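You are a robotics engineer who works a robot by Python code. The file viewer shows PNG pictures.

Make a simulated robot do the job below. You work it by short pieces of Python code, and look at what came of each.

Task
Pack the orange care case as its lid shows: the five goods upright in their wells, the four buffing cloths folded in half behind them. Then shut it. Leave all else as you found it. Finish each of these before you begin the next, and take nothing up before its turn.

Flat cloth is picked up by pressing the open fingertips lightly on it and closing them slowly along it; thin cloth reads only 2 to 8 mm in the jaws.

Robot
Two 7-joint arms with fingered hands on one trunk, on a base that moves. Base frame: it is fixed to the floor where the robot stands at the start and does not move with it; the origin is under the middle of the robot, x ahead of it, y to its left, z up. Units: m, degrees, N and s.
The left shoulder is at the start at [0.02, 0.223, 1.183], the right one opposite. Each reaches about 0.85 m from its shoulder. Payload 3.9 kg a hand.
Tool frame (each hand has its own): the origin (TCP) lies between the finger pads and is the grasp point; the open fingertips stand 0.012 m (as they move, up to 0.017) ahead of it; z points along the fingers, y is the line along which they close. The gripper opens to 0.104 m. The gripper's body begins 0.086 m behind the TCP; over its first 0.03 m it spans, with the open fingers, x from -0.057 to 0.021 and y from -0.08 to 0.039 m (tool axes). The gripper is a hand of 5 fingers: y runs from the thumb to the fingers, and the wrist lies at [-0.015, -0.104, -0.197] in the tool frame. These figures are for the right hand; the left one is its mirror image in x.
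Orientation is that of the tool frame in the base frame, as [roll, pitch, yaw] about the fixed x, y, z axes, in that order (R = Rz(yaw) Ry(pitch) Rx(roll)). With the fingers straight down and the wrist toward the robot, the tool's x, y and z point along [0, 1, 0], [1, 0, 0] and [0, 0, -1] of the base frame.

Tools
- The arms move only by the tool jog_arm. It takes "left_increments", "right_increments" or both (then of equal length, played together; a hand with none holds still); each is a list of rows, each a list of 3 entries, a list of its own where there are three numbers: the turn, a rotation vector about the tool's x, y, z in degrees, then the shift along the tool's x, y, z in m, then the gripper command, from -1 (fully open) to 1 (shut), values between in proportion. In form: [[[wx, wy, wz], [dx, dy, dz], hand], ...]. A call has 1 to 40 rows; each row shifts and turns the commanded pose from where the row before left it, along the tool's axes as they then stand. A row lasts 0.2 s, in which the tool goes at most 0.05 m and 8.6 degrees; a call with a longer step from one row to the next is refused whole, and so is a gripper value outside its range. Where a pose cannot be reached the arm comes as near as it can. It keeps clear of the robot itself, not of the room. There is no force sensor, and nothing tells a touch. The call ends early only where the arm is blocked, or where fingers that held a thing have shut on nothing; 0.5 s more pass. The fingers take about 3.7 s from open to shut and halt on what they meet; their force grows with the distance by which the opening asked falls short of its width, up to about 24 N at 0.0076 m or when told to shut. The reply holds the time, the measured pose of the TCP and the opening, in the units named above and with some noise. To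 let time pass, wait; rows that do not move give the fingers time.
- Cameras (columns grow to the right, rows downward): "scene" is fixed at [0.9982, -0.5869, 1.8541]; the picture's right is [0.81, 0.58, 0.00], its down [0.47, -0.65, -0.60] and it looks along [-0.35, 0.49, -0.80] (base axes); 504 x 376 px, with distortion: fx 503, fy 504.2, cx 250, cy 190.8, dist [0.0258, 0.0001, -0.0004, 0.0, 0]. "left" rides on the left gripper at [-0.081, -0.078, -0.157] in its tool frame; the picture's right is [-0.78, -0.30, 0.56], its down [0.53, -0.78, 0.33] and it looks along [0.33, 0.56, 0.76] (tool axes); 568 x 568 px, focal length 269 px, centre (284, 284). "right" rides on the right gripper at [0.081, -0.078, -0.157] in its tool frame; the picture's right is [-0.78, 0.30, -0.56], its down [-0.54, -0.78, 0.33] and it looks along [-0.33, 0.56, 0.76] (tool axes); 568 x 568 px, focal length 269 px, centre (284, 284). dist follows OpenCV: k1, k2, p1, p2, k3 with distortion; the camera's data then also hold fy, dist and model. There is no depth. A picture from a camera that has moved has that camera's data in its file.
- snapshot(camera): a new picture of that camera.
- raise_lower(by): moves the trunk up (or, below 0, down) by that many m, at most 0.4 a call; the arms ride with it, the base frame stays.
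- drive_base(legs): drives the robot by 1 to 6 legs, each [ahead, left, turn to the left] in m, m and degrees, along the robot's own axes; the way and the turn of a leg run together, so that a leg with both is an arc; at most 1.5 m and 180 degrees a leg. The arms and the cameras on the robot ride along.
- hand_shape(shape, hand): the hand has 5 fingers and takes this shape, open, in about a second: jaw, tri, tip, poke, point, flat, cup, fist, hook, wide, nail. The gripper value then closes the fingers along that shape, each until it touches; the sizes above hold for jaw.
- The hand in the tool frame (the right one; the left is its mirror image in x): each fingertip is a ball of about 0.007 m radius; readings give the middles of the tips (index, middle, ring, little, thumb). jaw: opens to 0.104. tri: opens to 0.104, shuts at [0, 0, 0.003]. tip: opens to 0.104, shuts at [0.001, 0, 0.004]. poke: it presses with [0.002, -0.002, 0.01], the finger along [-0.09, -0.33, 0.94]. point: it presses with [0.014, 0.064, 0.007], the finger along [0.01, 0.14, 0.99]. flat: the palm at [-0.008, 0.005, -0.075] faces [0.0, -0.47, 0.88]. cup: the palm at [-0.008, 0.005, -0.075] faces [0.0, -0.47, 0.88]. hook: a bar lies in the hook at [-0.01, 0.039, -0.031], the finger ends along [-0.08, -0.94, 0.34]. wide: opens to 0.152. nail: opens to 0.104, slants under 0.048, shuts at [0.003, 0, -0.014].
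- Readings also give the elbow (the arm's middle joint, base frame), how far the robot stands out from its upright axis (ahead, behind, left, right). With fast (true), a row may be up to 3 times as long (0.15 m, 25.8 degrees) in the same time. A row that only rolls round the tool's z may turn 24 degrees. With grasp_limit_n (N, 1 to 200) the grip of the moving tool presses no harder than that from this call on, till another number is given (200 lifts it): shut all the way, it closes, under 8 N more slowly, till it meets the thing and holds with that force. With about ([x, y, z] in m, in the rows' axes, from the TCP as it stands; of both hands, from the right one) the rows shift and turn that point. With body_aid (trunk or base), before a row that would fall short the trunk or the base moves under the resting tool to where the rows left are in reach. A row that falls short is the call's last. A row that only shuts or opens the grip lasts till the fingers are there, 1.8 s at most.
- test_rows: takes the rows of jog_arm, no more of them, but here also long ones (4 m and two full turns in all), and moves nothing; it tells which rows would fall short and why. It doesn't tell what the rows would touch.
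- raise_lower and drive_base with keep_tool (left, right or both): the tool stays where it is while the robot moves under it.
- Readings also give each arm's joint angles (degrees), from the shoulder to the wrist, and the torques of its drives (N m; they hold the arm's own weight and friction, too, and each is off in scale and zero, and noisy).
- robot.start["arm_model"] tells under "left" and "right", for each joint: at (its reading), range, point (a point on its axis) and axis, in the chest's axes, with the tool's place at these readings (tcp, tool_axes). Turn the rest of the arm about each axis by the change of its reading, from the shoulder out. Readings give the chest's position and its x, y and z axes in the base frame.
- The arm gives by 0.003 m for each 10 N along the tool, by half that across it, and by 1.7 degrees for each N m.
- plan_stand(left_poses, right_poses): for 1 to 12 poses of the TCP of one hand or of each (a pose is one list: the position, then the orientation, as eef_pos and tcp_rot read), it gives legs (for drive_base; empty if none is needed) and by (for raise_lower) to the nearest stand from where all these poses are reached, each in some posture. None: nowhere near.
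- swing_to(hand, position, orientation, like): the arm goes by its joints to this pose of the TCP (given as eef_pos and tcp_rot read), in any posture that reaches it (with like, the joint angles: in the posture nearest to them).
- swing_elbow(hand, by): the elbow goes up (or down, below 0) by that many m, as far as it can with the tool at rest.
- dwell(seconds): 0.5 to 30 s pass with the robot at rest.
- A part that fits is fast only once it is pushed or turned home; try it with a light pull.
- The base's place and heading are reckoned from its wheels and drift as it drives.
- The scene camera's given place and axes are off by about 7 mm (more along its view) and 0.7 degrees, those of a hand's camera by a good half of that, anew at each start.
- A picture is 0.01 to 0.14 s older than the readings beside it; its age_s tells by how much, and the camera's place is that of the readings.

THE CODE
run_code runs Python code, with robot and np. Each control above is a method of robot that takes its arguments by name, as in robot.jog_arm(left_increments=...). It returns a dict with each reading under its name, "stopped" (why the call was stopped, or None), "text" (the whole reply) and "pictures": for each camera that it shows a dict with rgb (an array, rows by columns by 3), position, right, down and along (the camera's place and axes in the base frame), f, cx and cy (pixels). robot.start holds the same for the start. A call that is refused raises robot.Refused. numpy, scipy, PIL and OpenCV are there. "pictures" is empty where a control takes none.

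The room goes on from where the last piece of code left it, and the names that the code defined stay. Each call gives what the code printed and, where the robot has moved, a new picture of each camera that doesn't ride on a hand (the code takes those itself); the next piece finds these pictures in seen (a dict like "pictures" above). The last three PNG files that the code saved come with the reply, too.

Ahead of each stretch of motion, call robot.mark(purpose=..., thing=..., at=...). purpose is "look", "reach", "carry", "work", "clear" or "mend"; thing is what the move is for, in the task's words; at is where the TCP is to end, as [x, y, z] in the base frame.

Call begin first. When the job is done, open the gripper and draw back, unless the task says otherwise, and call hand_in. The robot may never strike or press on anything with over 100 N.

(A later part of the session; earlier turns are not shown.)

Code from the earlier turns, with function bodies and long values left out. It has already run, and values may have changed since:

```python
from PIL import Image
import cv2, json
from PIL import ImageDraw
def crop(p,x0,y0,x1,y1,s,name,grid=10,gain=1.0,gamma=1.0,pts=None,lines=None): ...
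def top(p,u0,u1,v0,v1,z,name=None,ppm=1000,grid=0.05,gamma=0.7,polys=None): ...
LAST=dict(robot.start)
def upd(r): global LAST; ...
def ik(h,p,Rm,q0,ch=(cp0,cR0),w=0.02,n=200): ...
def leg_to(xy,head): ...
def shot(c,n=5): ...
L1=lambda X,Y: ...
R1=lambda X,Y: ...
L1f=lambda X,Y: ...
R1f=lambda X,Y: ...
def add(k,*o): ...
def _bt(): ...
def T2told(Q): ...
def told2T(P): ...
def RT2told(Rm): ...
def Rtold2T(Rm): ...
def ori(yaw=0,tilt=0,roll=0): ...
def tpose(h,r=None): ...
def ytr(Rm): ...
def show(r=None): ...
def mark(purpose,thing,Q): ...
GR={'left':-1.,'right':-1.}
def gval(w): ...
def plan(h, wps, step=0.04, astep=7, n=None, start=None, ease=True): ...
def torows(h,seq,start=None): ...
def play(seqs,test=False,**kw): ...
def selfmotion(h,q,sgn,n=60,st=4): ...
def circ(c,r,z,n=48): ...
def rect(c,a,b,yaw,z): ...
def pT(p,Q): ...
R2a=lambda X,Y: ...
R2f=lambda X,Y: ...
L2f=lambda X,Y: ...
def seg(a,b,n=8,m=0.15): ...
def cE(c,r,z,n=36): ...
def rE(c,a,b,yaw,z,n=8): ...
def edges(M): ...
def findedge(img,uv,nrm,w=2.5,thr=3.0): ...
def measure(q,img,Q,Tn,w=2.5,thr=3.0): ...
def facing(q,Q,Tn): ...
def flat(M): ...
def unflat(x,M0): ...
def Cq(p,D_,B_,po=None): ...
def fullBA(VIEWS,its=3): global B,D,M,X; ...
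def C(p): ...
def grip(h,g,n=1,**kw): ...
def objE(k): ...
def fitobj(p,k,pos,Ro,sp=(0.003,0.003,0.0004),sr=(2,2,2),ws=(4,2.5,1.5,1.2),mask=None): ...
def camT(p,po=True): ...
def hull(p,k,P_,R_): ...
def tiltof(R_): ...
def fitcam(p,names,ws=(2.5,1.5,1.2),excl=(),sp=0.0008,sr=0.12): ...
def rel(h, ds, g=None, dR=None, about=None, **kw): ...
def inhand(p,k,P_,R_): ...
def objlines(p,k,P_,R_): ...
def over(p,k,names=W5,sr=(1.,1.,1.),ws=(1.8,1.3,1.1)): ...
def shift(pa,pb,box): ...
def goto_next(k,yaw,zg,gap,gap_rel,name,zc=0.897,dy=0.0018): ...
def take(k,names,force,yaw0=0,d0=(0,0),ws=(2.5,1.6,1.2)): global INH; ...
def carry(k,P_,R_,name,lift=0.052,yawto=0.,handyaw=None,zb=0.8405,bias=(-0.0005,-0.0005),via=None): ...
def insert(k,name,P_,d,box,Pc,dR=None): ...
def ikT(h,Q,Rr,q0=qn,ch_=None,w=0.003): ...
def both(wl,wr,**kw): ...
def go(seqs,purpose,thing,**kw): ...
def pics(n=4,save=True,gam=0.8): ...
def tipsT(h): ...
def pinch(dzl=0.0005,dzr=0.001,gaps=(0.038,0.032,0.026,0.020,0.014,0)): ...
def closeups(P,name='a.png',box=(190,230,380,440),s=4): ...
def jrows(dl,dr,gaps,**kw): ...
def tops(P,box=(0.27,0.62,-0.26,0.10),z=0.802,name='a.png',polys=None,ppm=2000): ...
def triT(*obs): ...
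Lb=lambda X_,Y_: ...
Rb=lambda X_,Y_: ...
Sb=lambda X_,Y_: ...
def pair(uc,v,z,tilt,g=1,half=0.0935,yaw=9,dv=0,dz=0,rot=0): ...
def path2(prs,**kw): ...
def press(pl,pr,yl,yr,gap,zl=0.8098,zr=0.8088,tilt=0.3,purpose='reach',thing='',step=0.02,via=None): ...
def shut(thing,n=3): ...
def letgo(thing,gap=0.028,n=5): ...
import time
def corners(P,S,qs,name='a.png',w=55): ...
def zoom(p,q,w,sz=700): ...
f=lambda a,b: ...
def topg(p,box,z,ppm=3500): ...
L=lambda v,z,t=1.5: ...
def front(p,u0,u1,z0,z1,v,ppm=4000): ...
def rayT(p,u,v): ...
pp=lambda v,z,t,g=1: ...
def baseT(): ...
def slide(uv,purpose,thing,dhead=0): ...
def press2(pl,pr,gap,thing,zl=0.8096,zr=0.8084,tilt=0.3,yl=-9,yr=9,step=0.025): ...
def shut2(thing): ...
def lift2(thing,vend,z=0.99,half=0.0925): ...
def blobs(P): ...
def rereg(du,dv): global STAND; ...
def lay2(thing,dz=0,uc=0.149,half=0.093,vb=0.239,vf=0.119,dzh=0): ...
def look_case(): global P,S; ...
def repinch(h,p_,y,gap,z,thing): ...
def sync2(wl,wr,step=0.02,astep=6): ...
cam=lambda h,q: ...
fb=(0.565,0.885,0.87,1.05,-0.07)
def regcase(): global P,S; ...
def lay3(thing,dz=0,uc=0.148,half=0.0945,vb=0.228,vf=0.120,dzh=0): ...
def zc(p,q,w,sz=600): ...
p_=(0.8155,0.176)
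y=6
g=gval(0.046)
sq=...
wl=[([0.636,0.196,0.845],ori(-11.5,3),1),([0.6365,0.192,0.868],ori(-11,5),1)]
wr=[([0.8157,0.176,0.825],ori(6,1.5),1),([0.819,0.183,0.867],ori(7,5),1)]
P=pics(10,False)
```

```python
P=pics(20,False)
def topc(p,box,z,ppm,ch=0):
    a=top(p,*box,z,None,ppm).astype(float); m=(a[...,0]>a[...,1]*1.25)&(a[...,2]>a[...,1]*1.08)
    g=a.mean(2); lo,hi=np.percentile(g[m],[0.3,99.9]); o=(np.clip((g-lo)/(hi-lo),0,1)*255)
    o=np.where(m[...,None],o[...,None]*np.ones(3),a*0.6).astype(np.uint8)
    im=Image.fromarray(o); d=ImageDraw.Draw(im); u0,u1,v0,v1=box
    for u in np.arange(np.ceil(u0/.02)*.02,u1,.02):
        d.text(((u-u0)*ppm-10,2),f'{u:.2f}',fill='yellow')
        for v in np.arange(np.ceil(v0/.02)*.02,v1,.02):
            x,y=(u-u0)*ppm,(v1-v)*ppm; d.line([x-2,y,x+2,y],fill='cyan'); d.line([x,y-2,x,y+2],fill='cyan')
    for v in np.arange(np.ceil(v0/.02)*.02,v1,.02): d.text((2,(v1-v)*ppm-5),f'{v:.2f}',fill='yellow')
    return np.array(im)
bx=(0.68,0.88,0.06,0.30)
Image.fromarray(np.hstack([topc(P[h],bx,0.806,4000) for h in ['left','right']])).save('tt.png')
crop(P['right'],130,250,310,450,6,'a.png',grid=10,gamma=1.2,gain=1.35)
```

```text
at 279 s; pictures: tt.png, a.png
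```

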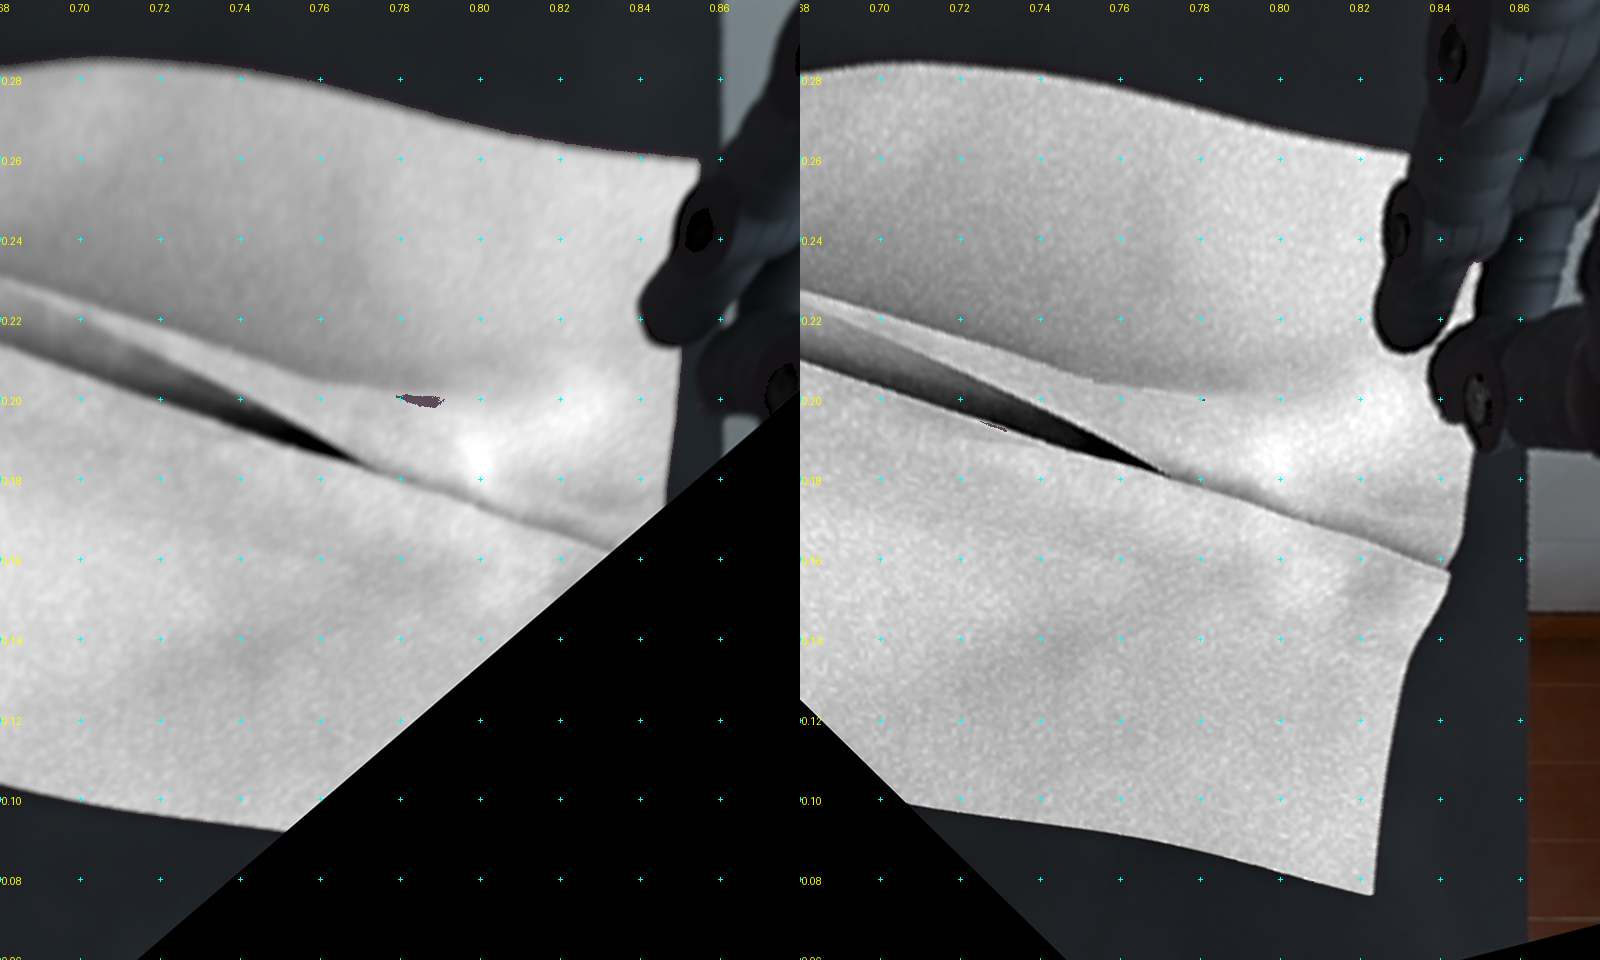

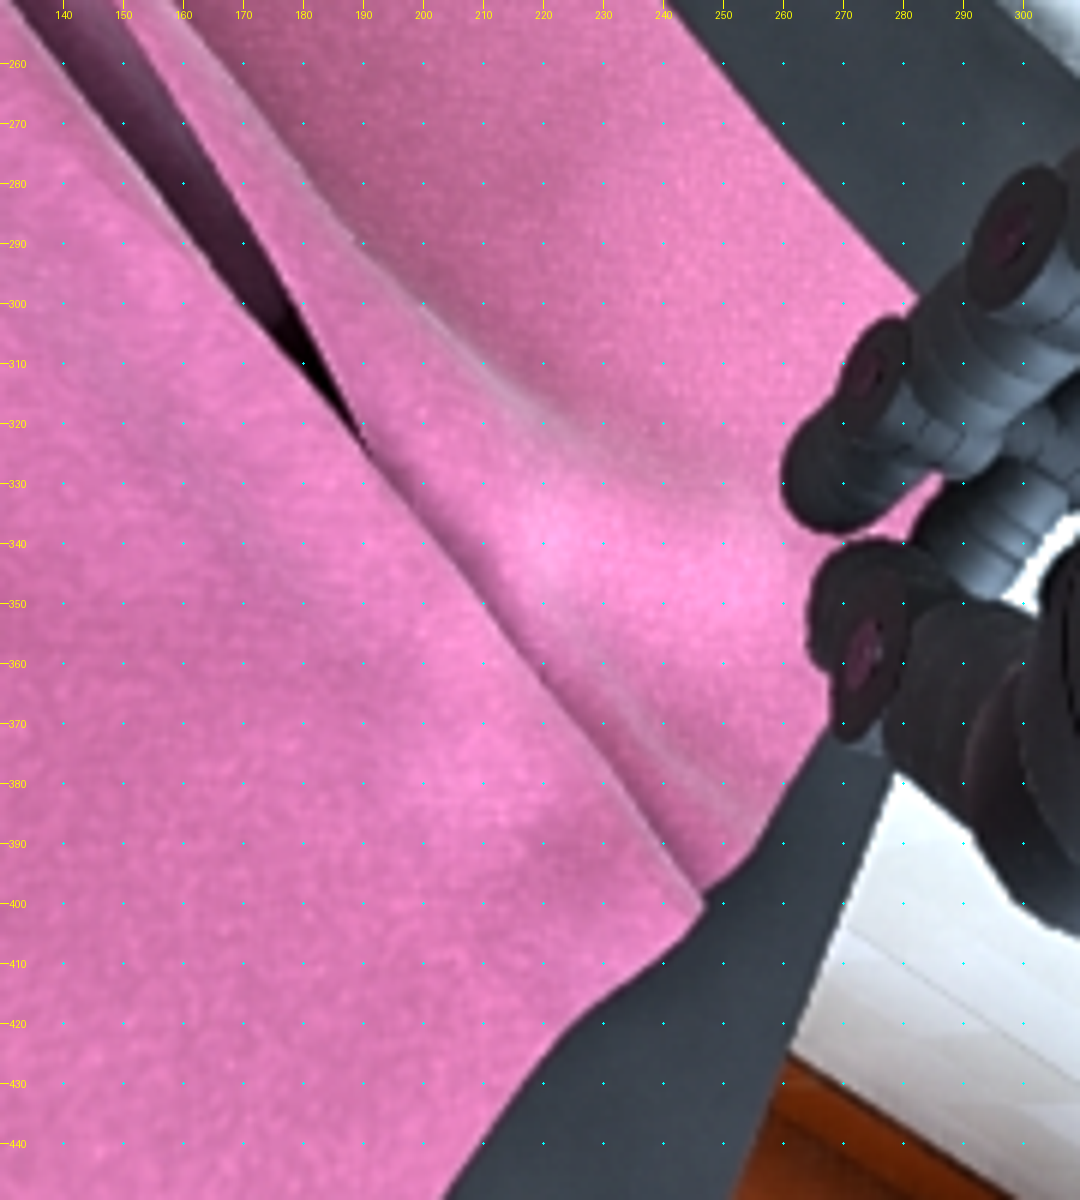

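```python
p_=(0.810,0.165); y=0; g=gval(0.062)
sq=[(np.array([0.816,0.178,0.862]),ori(5,3),g),(np.array([0.813,0.171,0.853]),ori(2,1.5),g),(np.array([0.811,0.167,0.845]),ori(y,0.6),g)]+[(np.array([*p_,0.836]),ori(y,0.3),g)]*2+[(np.array([*p_,zz]),ori(y,0.3),g) for zz in (0.829,0.821,0.815,0.811,0.8086)]
sq+=[(np.array([*p_,0.8086]),ori(y,0.3),-1)]*2
r=go({'right':sq},'mend','pink cloth'); print(tipsT('right'))
P=pics(12,False)
Image.fromarray(np.hstack([topc(P[h],bx,0.806,4000) for h in ['left','right']])).save('tt.png')
Image.fromarray(np.hstack([cv2.resize(P[h]['rgb'],(800,800),interpolation=cv2.INTER_CUBIC) for h in ['left','right']])).save('a.png')
```

```text
left [0.6362 0.1925 0.8681] ytr [-10.96   4.9    0.  ] gap 0.0 q [76.3, 17.9, -84.1, 57.7, 50.5, -48.0, 41.0]
right [0.8106 0.1649 0.8089] ytr [ 0.14  0.2  -0.3 ] gap 0.0963 q [72.7, 14.0, -87.6, 55.4, 44.9, -52.5, 55.3]
t 282.9 stopped None {"right joints allow a turn about the tool's z of": [50.0, -50.0]}
[[0.8041 0.224  0.8061]
 [0.8216 0.2231 0.8062]
 [0.8378 0.2252 0.8094]
 [0.8532 0.2195 0.8258]
 [0.8111 0.1062 0.8063]]
at 284 s; pictures: scene, tt.png, a.png
```

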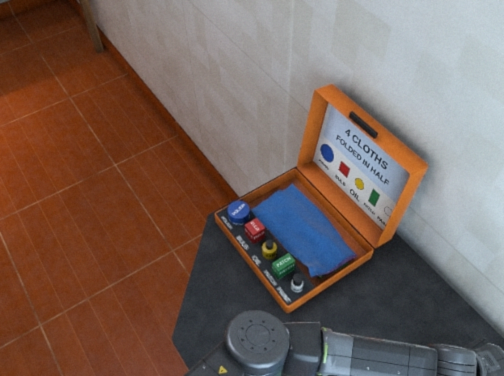

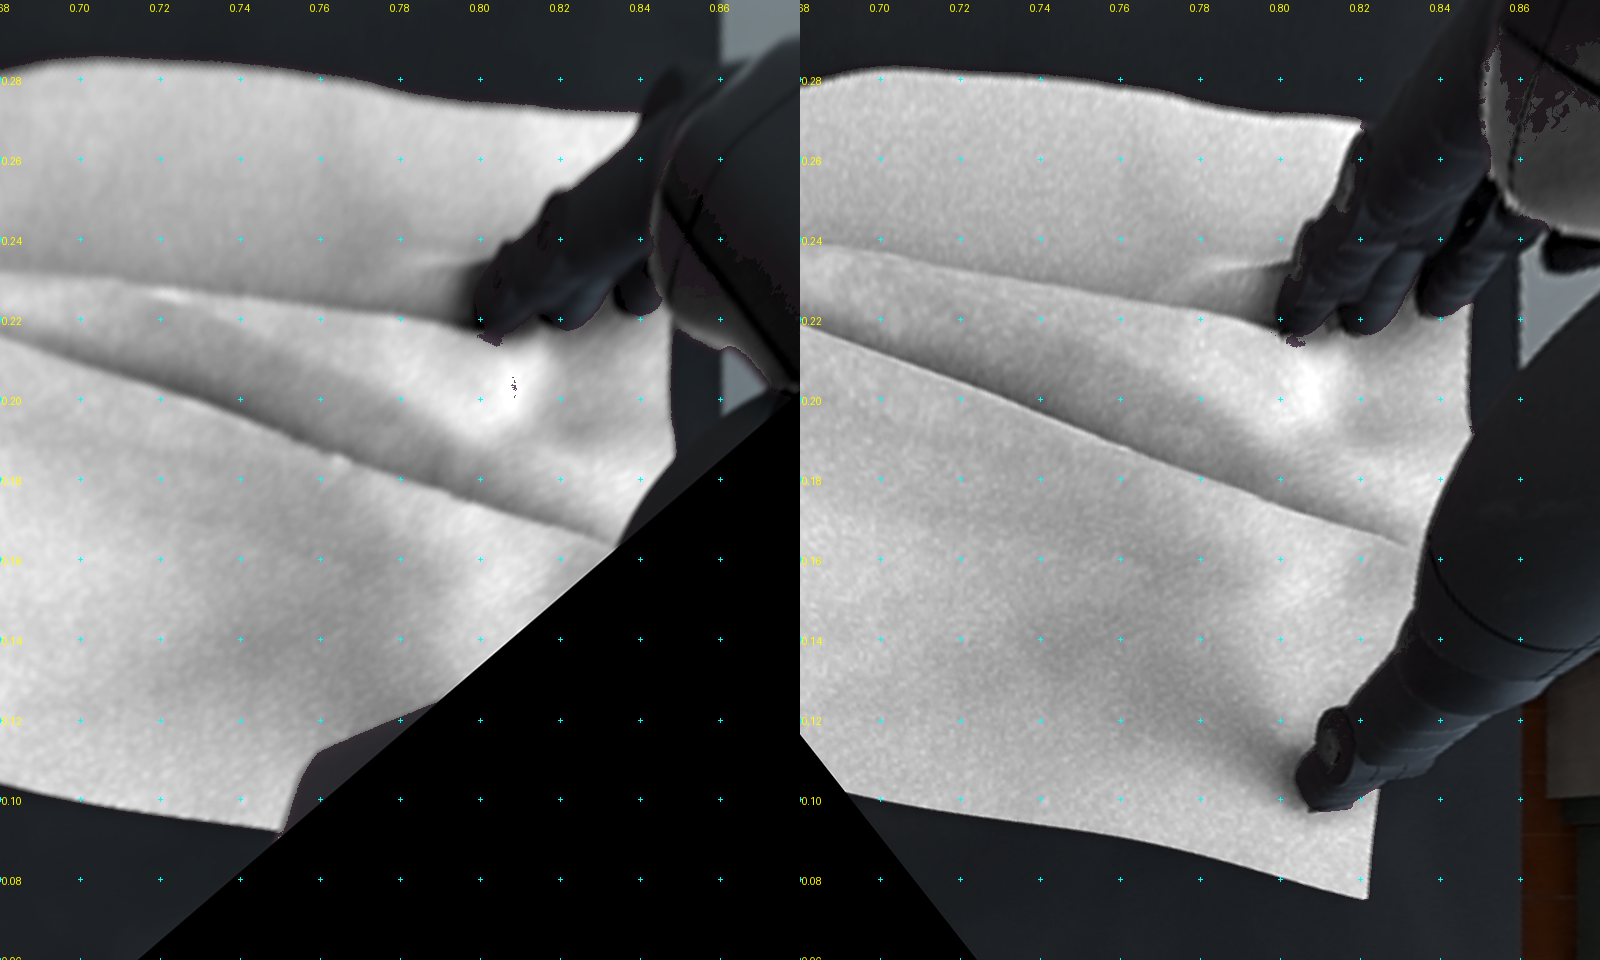

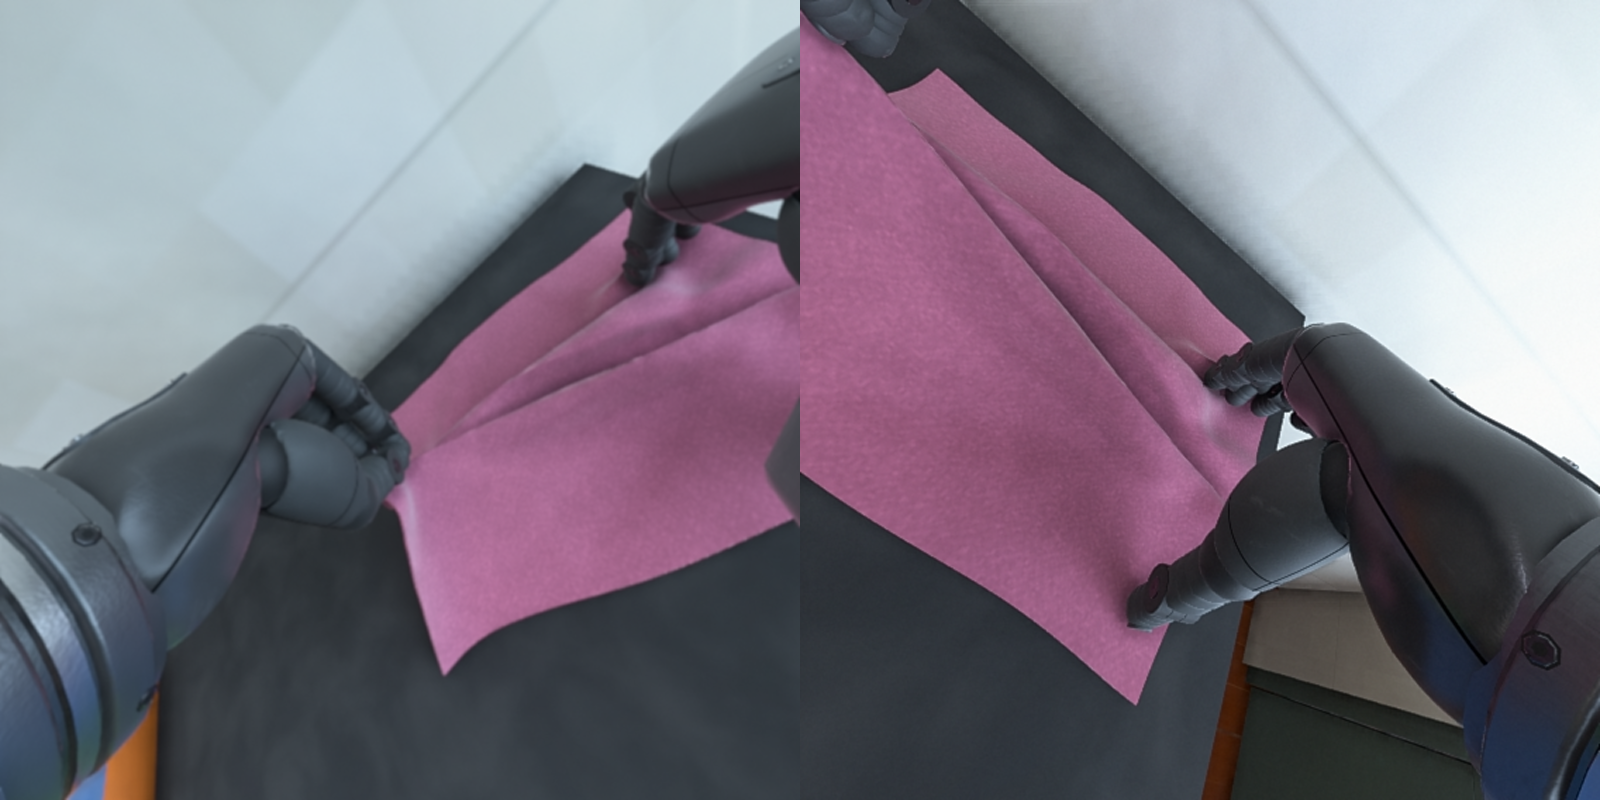

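```python
mark('mend','pink cloth',tpose('right')[0])
g=gval(0.058)
r=upd(robot.jog_arm(right_increments=[[[0,0,0],[0,0,0],g]]*2)); GR['right']=g; show(); print(tipsT('right'))
P=pics(12,False)
Image.fromarray(np.hstack([topc(P[h],bx,0.806,4000) for h in ['left','right']])).save('tt.png')
Image.fromarray(np.hstack([cv2.resize(P[h]['rgb'],(800,800),interpolation=cv2.INTER_CUBIC) for h in ['left','right']])).save('a.png')
```

```text
left [0.6363 0.1924 0.868 ] ytr [-10.96   4.9    0.  ] gap 0.0 q [76.3, 17.9, -84.1, 57.6, 50.6, -48.0, 41.0]
right [0.8104 0.1642 0.81  ] ytr [ 0.14  0.1  -0.3 ] gap 0.0609 q [72.8, 14.1, -87.6, 55.7, 45.0, -52.7, 55.3]
t 285.6 stopped stopped in row 2 (right hand): the held thing left the tool; the commanded pose is now the measured one {"right joints allow a turn about the tool's z of": [50.0, -50.0], 'stopped in row 2 (right hand)': 'the held thing left the tool; the commanded pose is now the measured one'}
[[0.8049 0.201  0.8057]
 [0.8217 0.1999 0.806 ]
 [0.8377 0.2001 0.8101]
 [0.8528 0.2024 0.8228]
 [0.8105 0.124  0.8066]]
at 286 s; pictures: scene, tt.png, a.png
```

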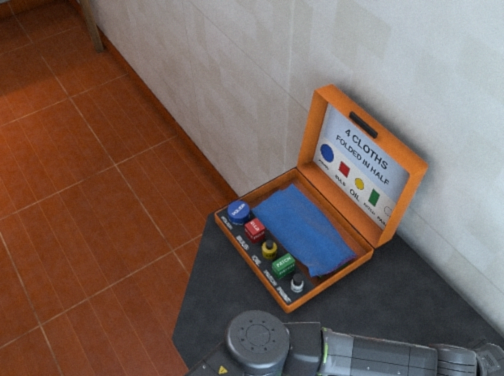

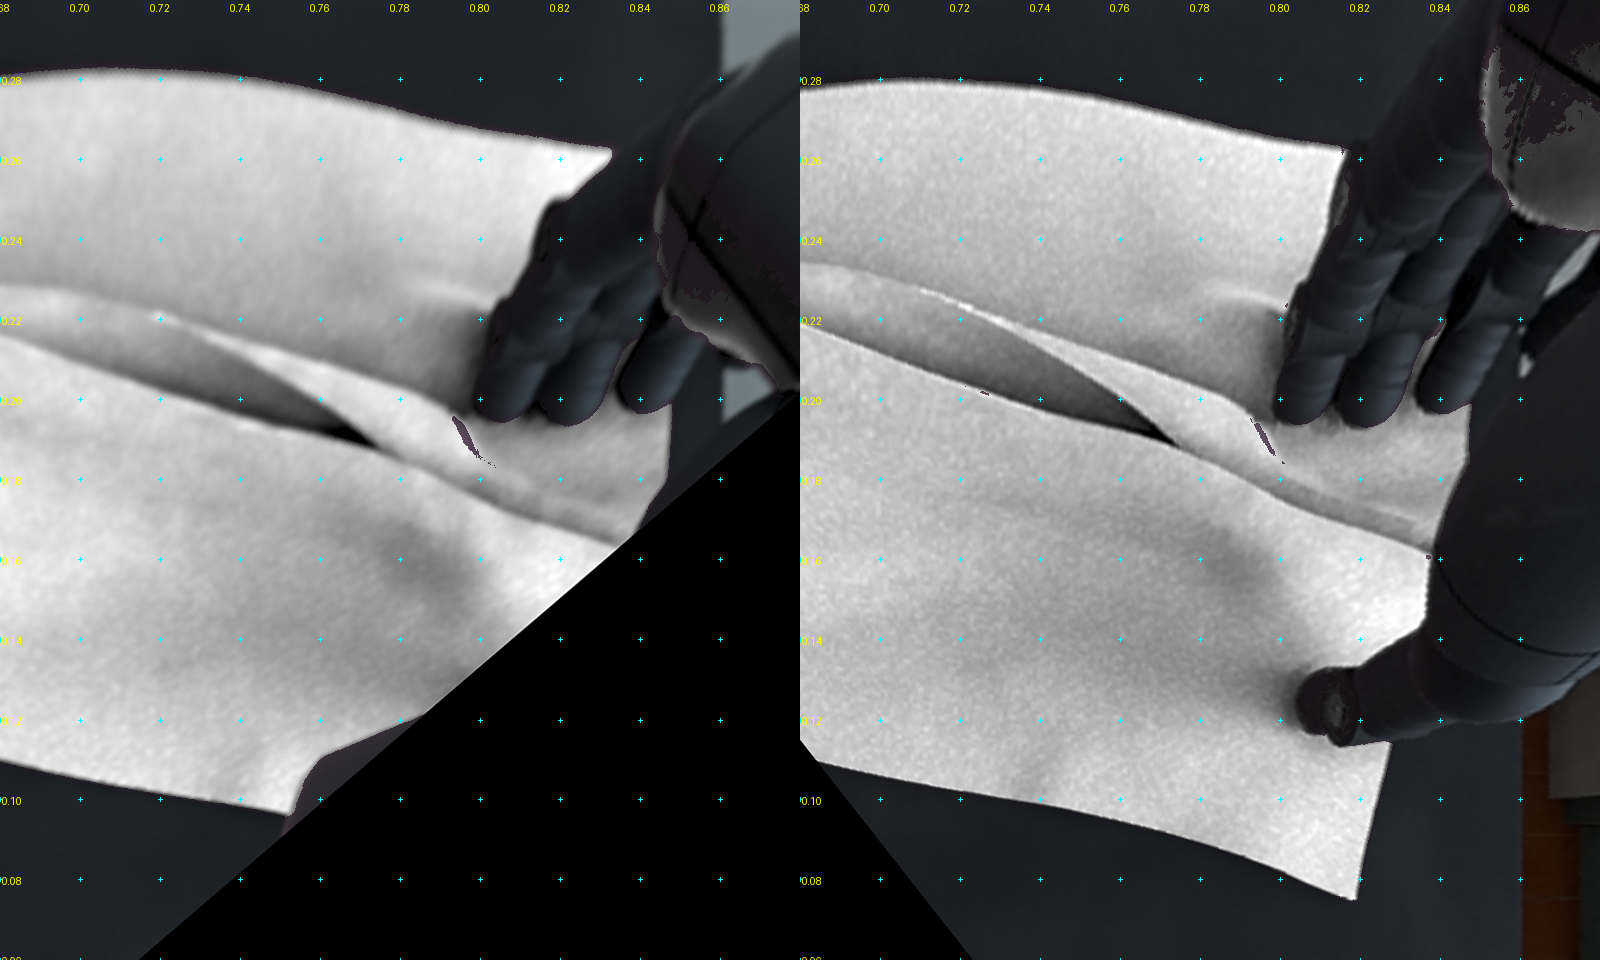

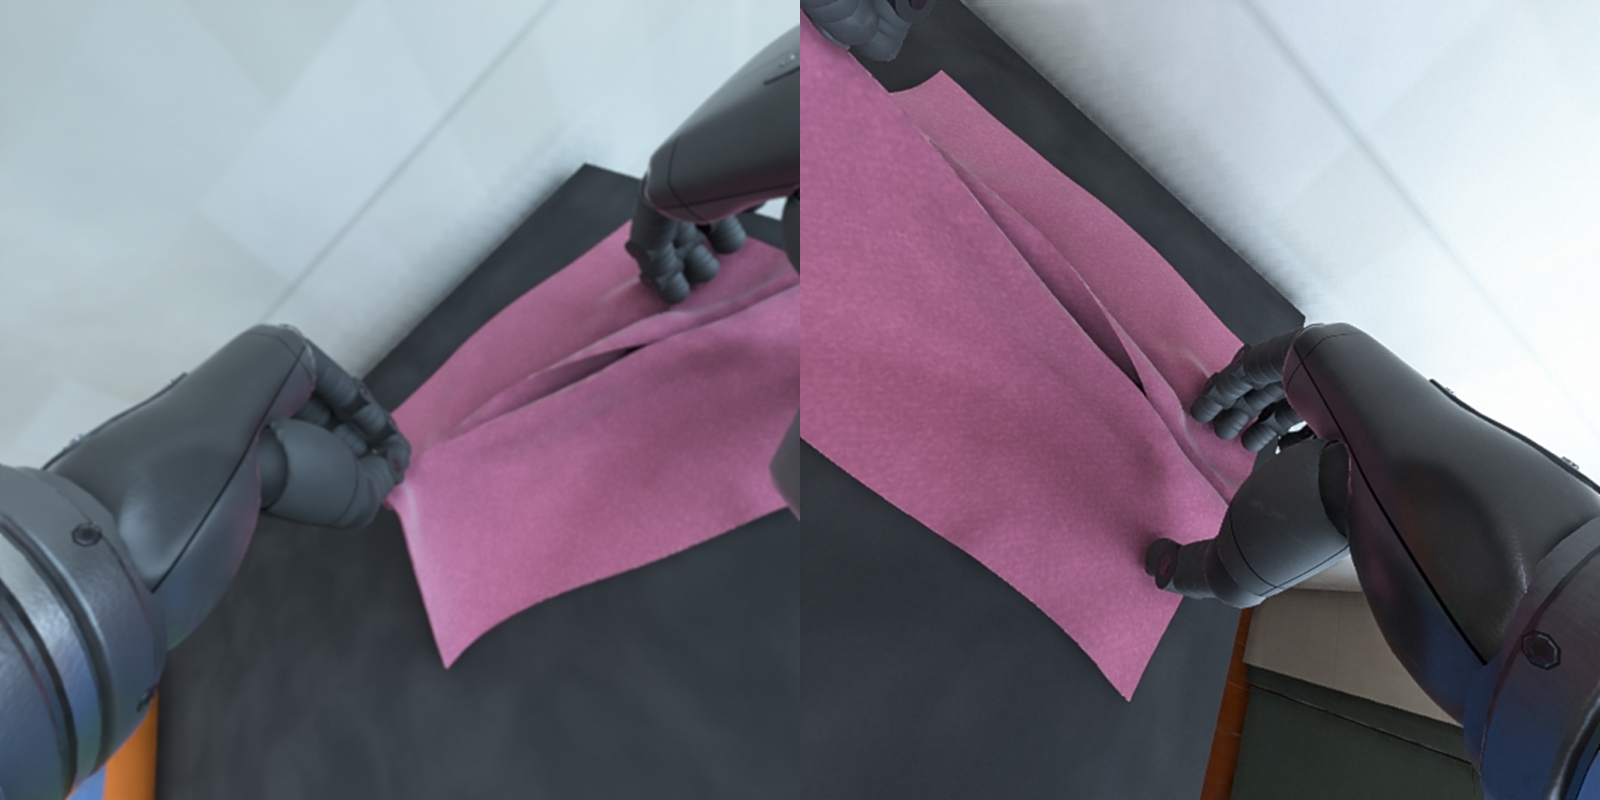

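```python
sq=[(np.array([0.8104,0.1645,z]),ori(0,t),GR['right']) for z,t in ((0.8085,0.9),(0.8070,1.4))]
r=go({'right':sq},'mend','pink cloth'); print(r['right_joint torques']); print(tipsT('right'))
mark('mend','pink cloth',tpose('right')[0]); r=upd(robot.jog_arm(right_increments=[[[0,0,0],[0,0,0],1]]*2)); GR['right']=1.; show(); print(r['right_joint torques'])
for h in ['right']: print(np.array(LAST[h+'_fingertips']))
P=pics(12,False)
Image.fromarray(np.hstack([topc(P[h],bx,0.806,4000) for h in ['left','right']])).save('tt.png')
Image.fromarray(np.hstack([cv2.resize(P[h]['rgb'],(800,800),interpolation=cv2.INTER_CUBIC) for h in ['left','right']])).save('a.png')
```

```text
left [0.6361 0.1919 0.8684] ytr [-10.96   4.9    0.  ] gap 0.0 q [76.3, 17.8, -84.1, 57.4, 50.7, -47.9, 40.9]
right [0.8101 0.1643 0.8101] ytr [0.04 0.9  0.1 ] gap 0.0609 q [72.5, 14.4, -87.5, 56.1, 44.0, -52.1, 56.2]
t 286.5 stopped None {"right joints allow a turn about the tool's z of": [50.0, -60.0]}
[16.41, 0.49, 4.61, -0.64, -0.55, 0.26, -0.02]
[[0.8047 0.2012 0.8064]
 [0.8214 0.2016 0.8071]
 [0.8375 0.2001 0.8105]
 [0.8527 0.2022 0.8231]
 [0.8102 0.1242 0.8062]]
left [0.6364 0.192  0.8684] ytr [-10.96   4.9    0.  ] gap 0.0 q [76.3, 17.8, -84.0, 57.4, 50.7, -47.9, 40.9]
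right [0.8105 0.1655 0.8101] ytr [0.14 1.6  0.1 ] gap 0.0024 q [72.3, 14.6, -87.6, 56.5, 43.1, -51.7, 57.0]
t 289.7 stopped None {"right joints allow a turn about the tool's z of": [50.0, -60.0]}
[16.08, 0.03, 4.5, -0.14, -0.25, 0.12, 0.0]
[[ 0.0048 -0.0032  0.0017]
 [-0.0086 -0.0031  0.0027]
 [-0.0282  0.0001 -0.0003]
 [-0.0434  0.0018 -0.0119]
 [ 0.0008 -0.0163  0.0011]]
at 290 s; pictures: scene, tt.png, a.png
```

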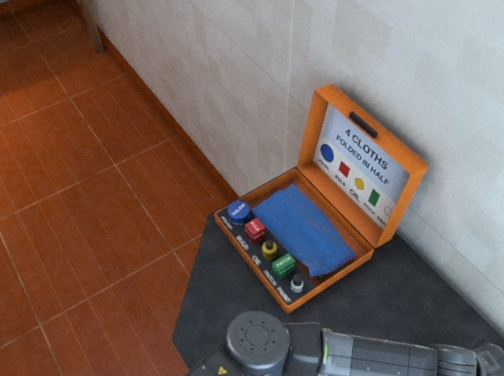

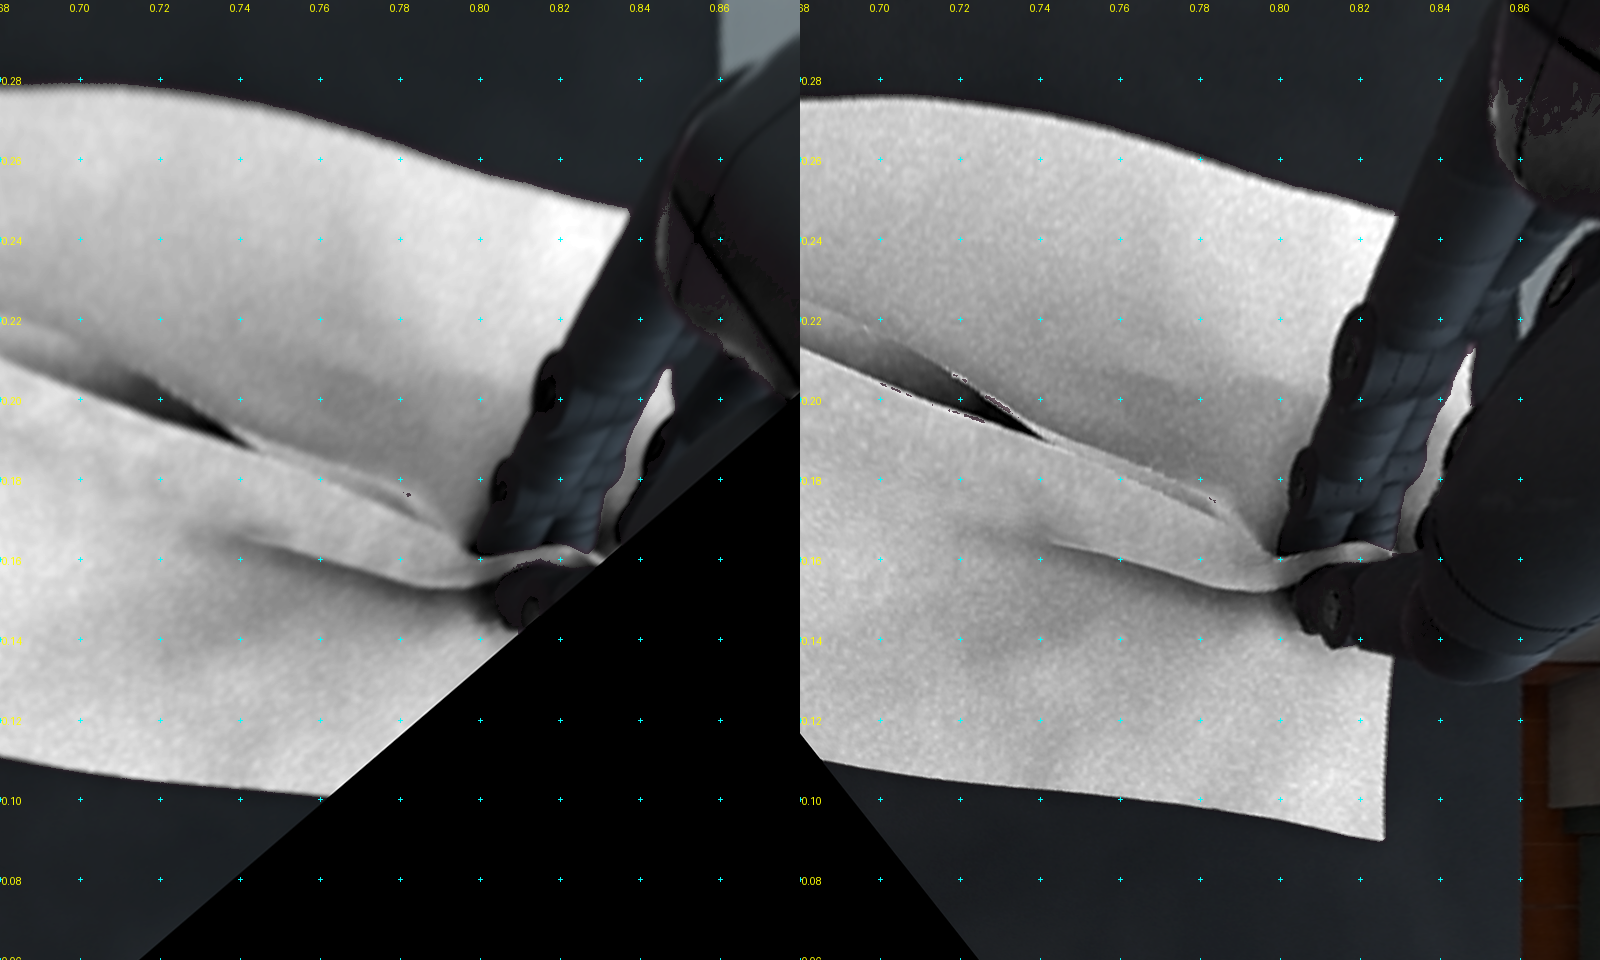

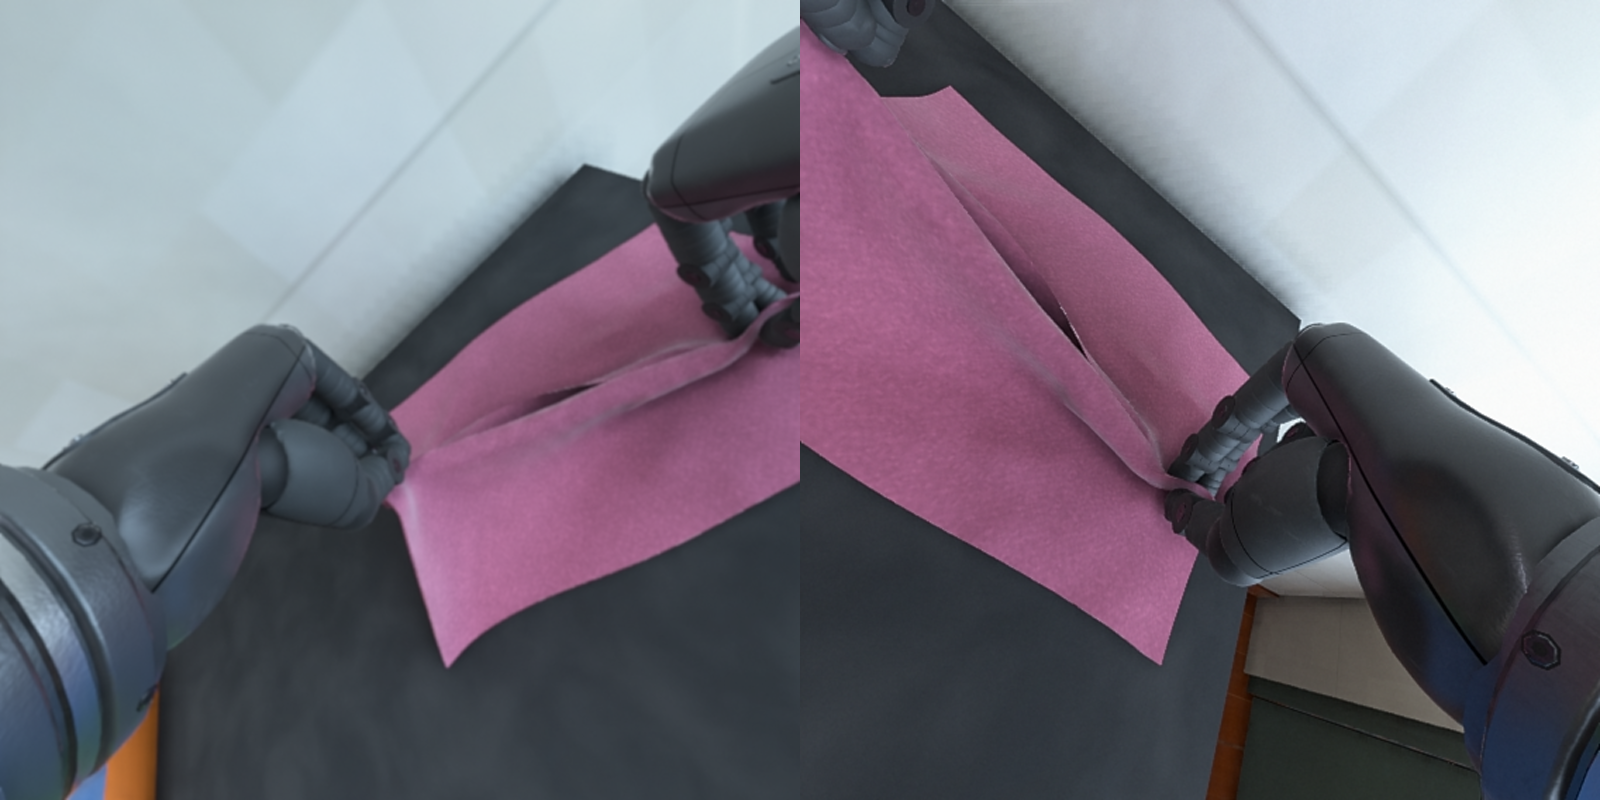

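```python
wl=[([0.636,0.191,0.869],ori(-11,5),1),([0.634,0.186,0.89],ori(-11,8),1),([0.632,0.187,0.99],ori(-9,18),1)]
wr=[([0.8105,0.1655,0.826],ori(1,2),1),([0.816,0.175,0.885],ori(7,8),1),([0.817,0.187,0.99],ori(9,18),1)]
sq=sync2(wl,wr,step=0.016)
print([round(float(np.linalg.norm(a[0]-b[0])),3) for a,b in zip(sq['left'],sq['right'])]); cd=[round(float(np.linalg.norm(cam('left',a)-cam('right',b))),3) for a,b in zip(sq['left'],sq['right'])]; print(cd)
assert min(cd)>0.047
go(sq,'carry','pink cloth')
P=pics(6,False)
fb=(0.565,0.885,0.83,1.01,0.187)
Image.fromarray(np.vstack([front(P['left'],*fb),front(P['right'],*fb)])).save('tt.png')
Image.fromarray(np.hstack([cv2.resize(P[h]['rgb'],(800,800),interpolation=cv2.INTER_CUBIC) for h in ['left','right']])).save('a.png')
```

```text
[0.183, 0.181, 0.18, 0.181, 0.182, 0.182, 0.183, 0.184, 0.184, 0.184, 0.185, 0.185, 0.185, 0.185]
[0.056, 0.048, 0.046, 0.048, 0.051, 0.054, 0.055, 0.057, 0.059, 0.06, 0.061, 0.062, 0.063, 0.063]
Traceback (most recent call last):
  File "code126", line 5, in <module>
    assert min(cd)>0.047
           ^^^^^^^^^^^^^
AssertionError
at 290 s; pictures: none, as the robot has not moved
```

```python
wl=[([0.6355,0.191,0.872],ori(-11.5,5),1),([0.634,0.186,0.895],ori(-11.5,8),1),([0.632,0.187,0.99],ori(-9,18),1)]
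wr=[([0.8112,0.166,0.826],ori(4,2),1),([0.816,0.175,0.885],ori(8,8),1),([0.817,0.187,0.99],ori(9,18),1)]
sq=sync2(wl,wr,step=0.016)
cd=[round(float(np.linalg.norm(cam('left',a)-cam('right',b))),3) for a,b in zip(sq['left'],sq['right'])]; print(cd)
assert min(cd)>0.049
go(sq,'carry','pink cloth')
P=pics(6,False)
fb=(0.565,0.885,0.83,1.01,0.187)
Image.fromarray(np.vstack([front(P['left'],*fb),front(P['right'],*fb)])).save('tt.png')
Image.fromarray(np.hstack([cv2.resize(P[h]['rgb'],(800,800),interpolation=cv2.INTER_CUBIC) for h in ['left','right']])).save('a.png')
```

```text
[0.059, 0.056, 0.054, 0.054, 0.056, 0.057, 0.058, 0.059, 0.06, 0.061, 0.062, 0.063, 0.063, 0.063]
left [0.6323 0.1873 0.9903] ytr [-8.96 18.1  -0.1 ] gap 0.0 q [82.1, 27.2, -80.7, 78.7, 38.1, -54.6, 55.4]
right [0.8172 0.1871 0.9873] ytr [ 8.74 17.8   0.  ] gap 0.0007 q [83.0, 26.4, -82.4, 77.5, 39.3, -53.3, 55.1]
t 292.9 stopped None {"left joints allow a turn about the tool's z of": [90.0, -100.0], "right joints allow a turn about the tool's z of": [100.0, -80.0]}
at 293 s; pictures: scene, tt.png, a.png
```

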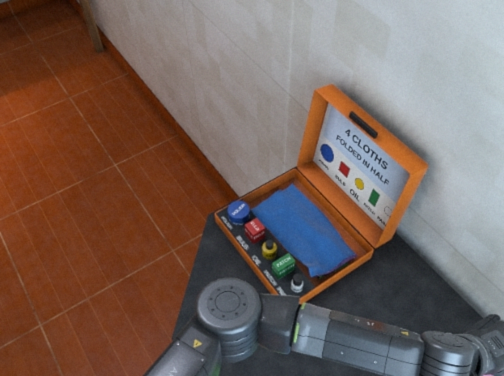

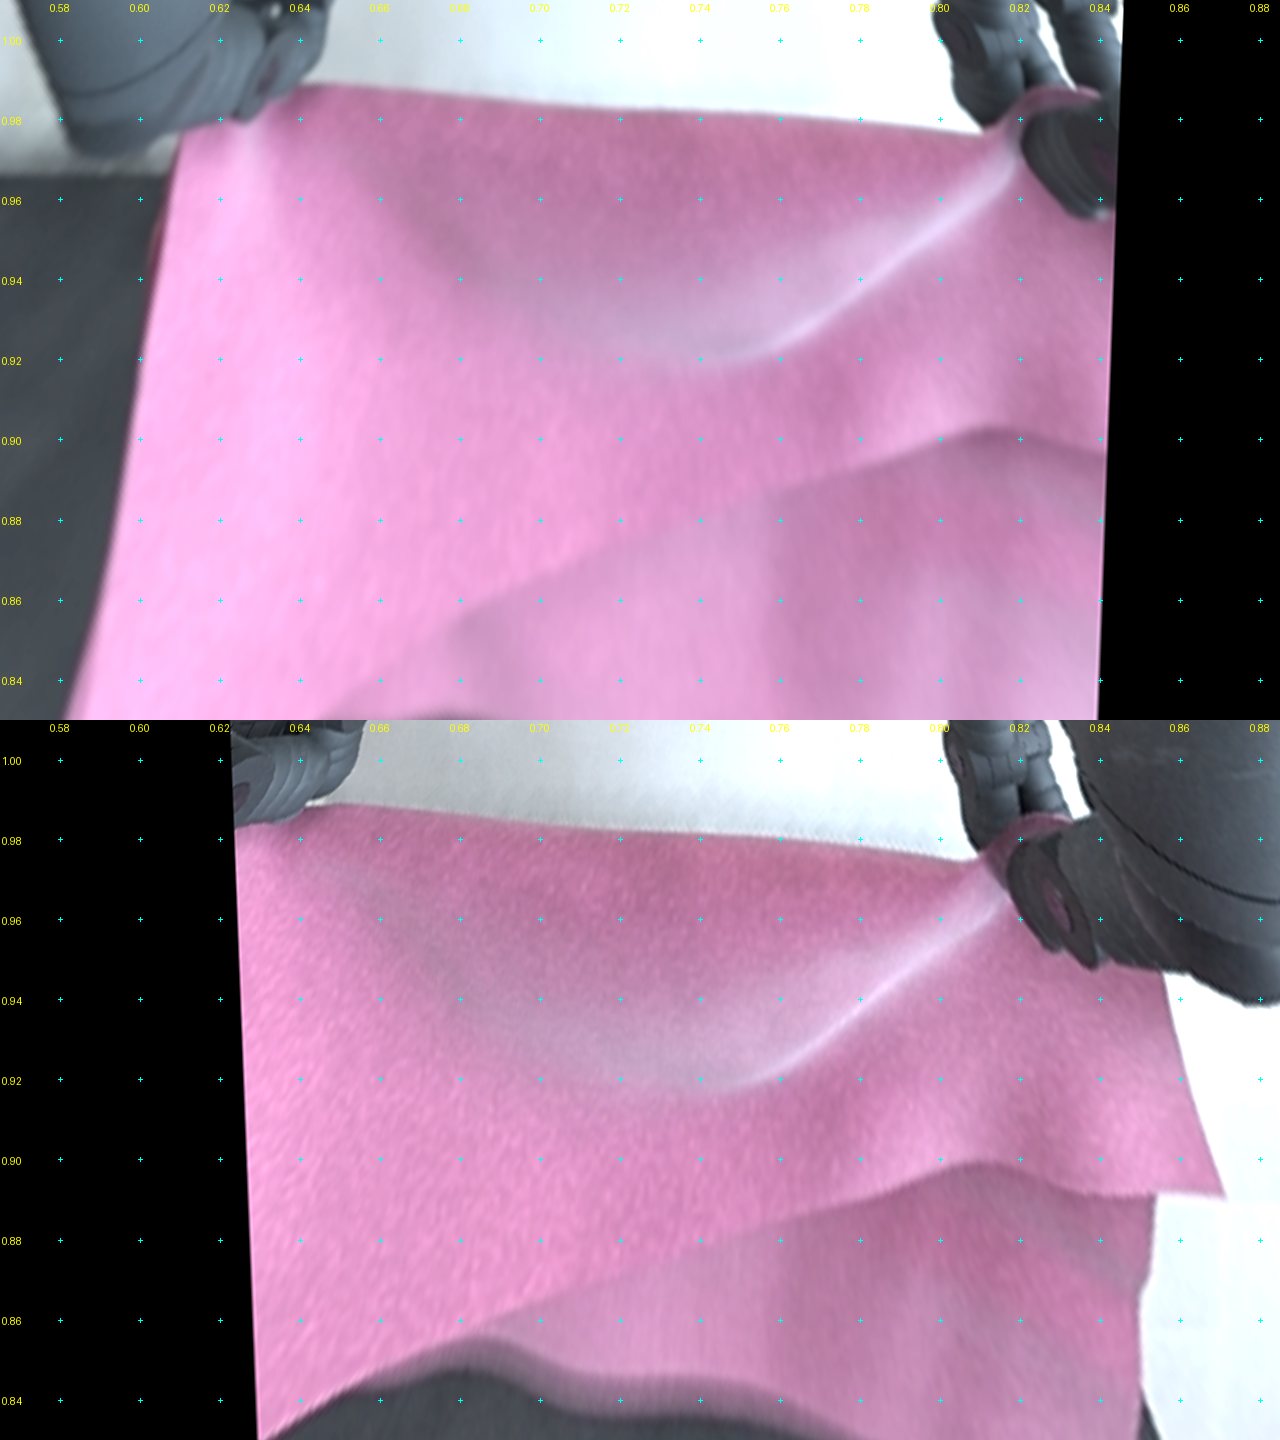

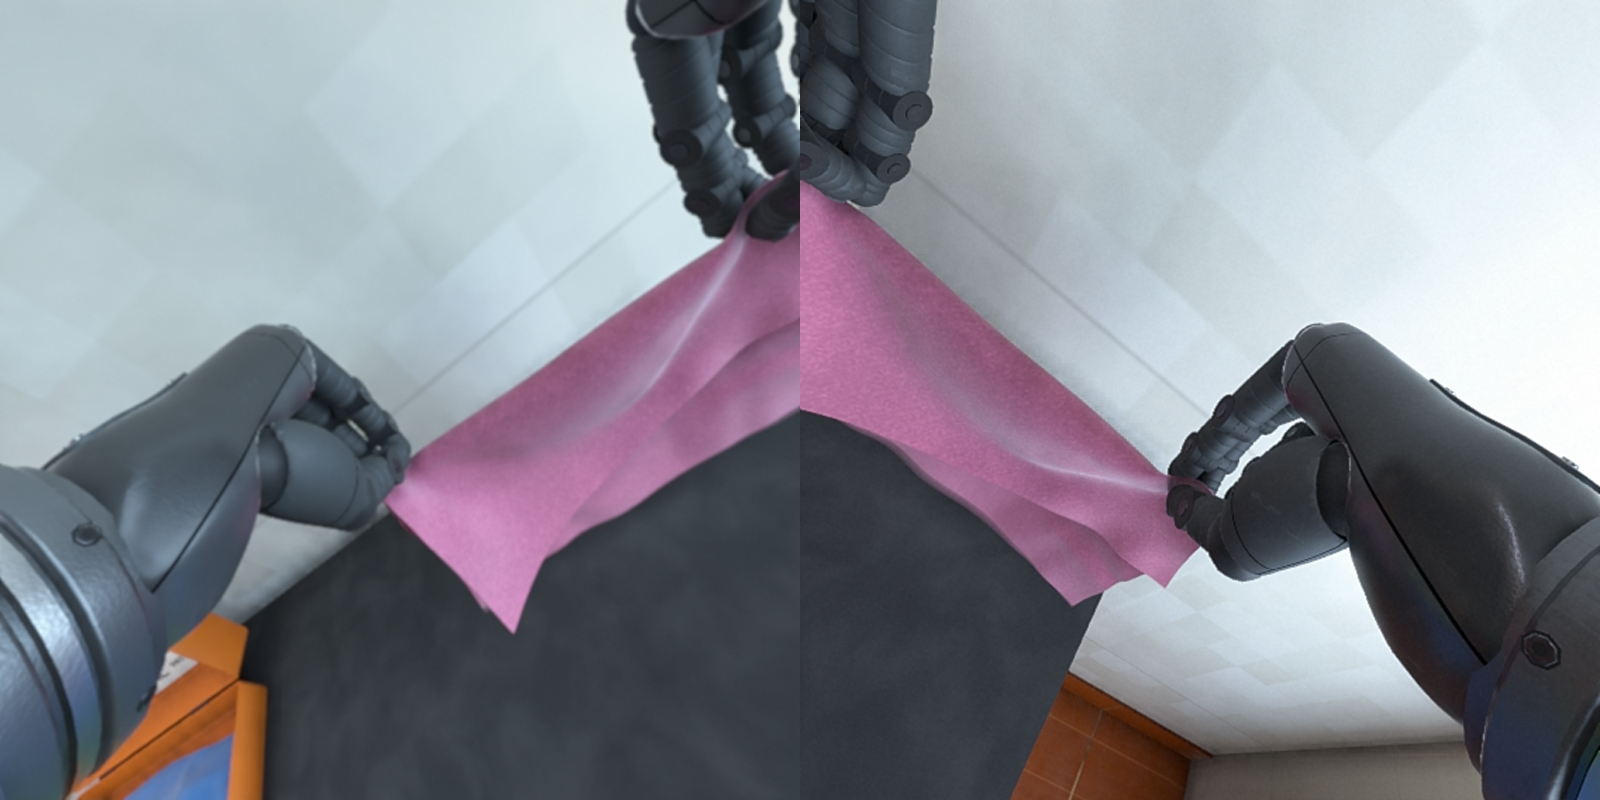

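```python
pp=lambda v,z,t,g=1,uc=0.70: pair(uc,v,z,t,g=g,half=0.093)
go(path2([pp(0.185,0.963,17,uc=0.708),pp(0.155,0.932,15,uc=0.702),pp(0.10,0.882,11),pp(0.045,0.838,7),pp(0.025,0.824,4)],step=0.016),'mend','pink cloth')
q=tpose('right')[0]
sq=[(q+[0,0,0.001*i],ori(9,4),gval(0.022)) for i in range(1,5)]
sq+=plan('right',[(q+[0,0,0.03],ori(9,4),gval(0.03)),(np.array([0.785,0.08,0.885]),ori(11,4),gval(0.046))],step=0.02,start=(sq[-1][0],sq[-1][1]))
sq=sq[:4]+[(a,b,min(c,gval(0.026))) for a,b,c in sq[4:]]
go({'right':sq},'mend','pink cloth')
time.sleep(0.5); P=pics(12,False)
bx=(0.56,0.87,-0.04,0.24)
Image.fromarray(np.hstack([topc(P[h],bx,0.804,2800) for h in ['left','right']])).save('tt.png')
Image.fromarray(np.hstack([cv2.resize(P[h]['rgb'],(800,800),interpolation=cv2.INTER_CUBIC) for h in ['left','right']])).save('a.png')
```

```text
left [0.6064 0.0251 0.8239] ytr [-9.06  3.8   0.2 ] gap 0.0 q [65.9, 38.8, -86.7, 102.5, 29.1, -62.4, 68.6]
right [0.7935 0.025  0.8232] ytr [ 9.14  4.3  -0.1 ] gap 0.0007 q [68.2, 31.2, -89.9, 99.4, 28.2, -64.2, 72.4]
t 298.9 stopped None {"left joints allow a turn about the tool's z of": [40.0, -130.0], "right joints allow a turn about the tool's z of": [150.0, -40.0]}
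left [0.6065 0.0248 0.824 ] ytr [-9.06  3.8   0.2 ] gap 0.0 q [65.7, 38.7, -86.7, 102.5, 29.0, -62.3, 68.7]
right [0.7845 0.0804 0.8851] ytr [10.64  3.7   0.  ] gap 0.0458 q [75.7, 27.2, -86.3, 90.0, 40.6, -63.0, 61.3]
t 301.6 stopped None {"right joints allow a turn about the tool's z of": [120.0, -110.0]}
at 302 s; pictures: scene, tt.png, a.png
```

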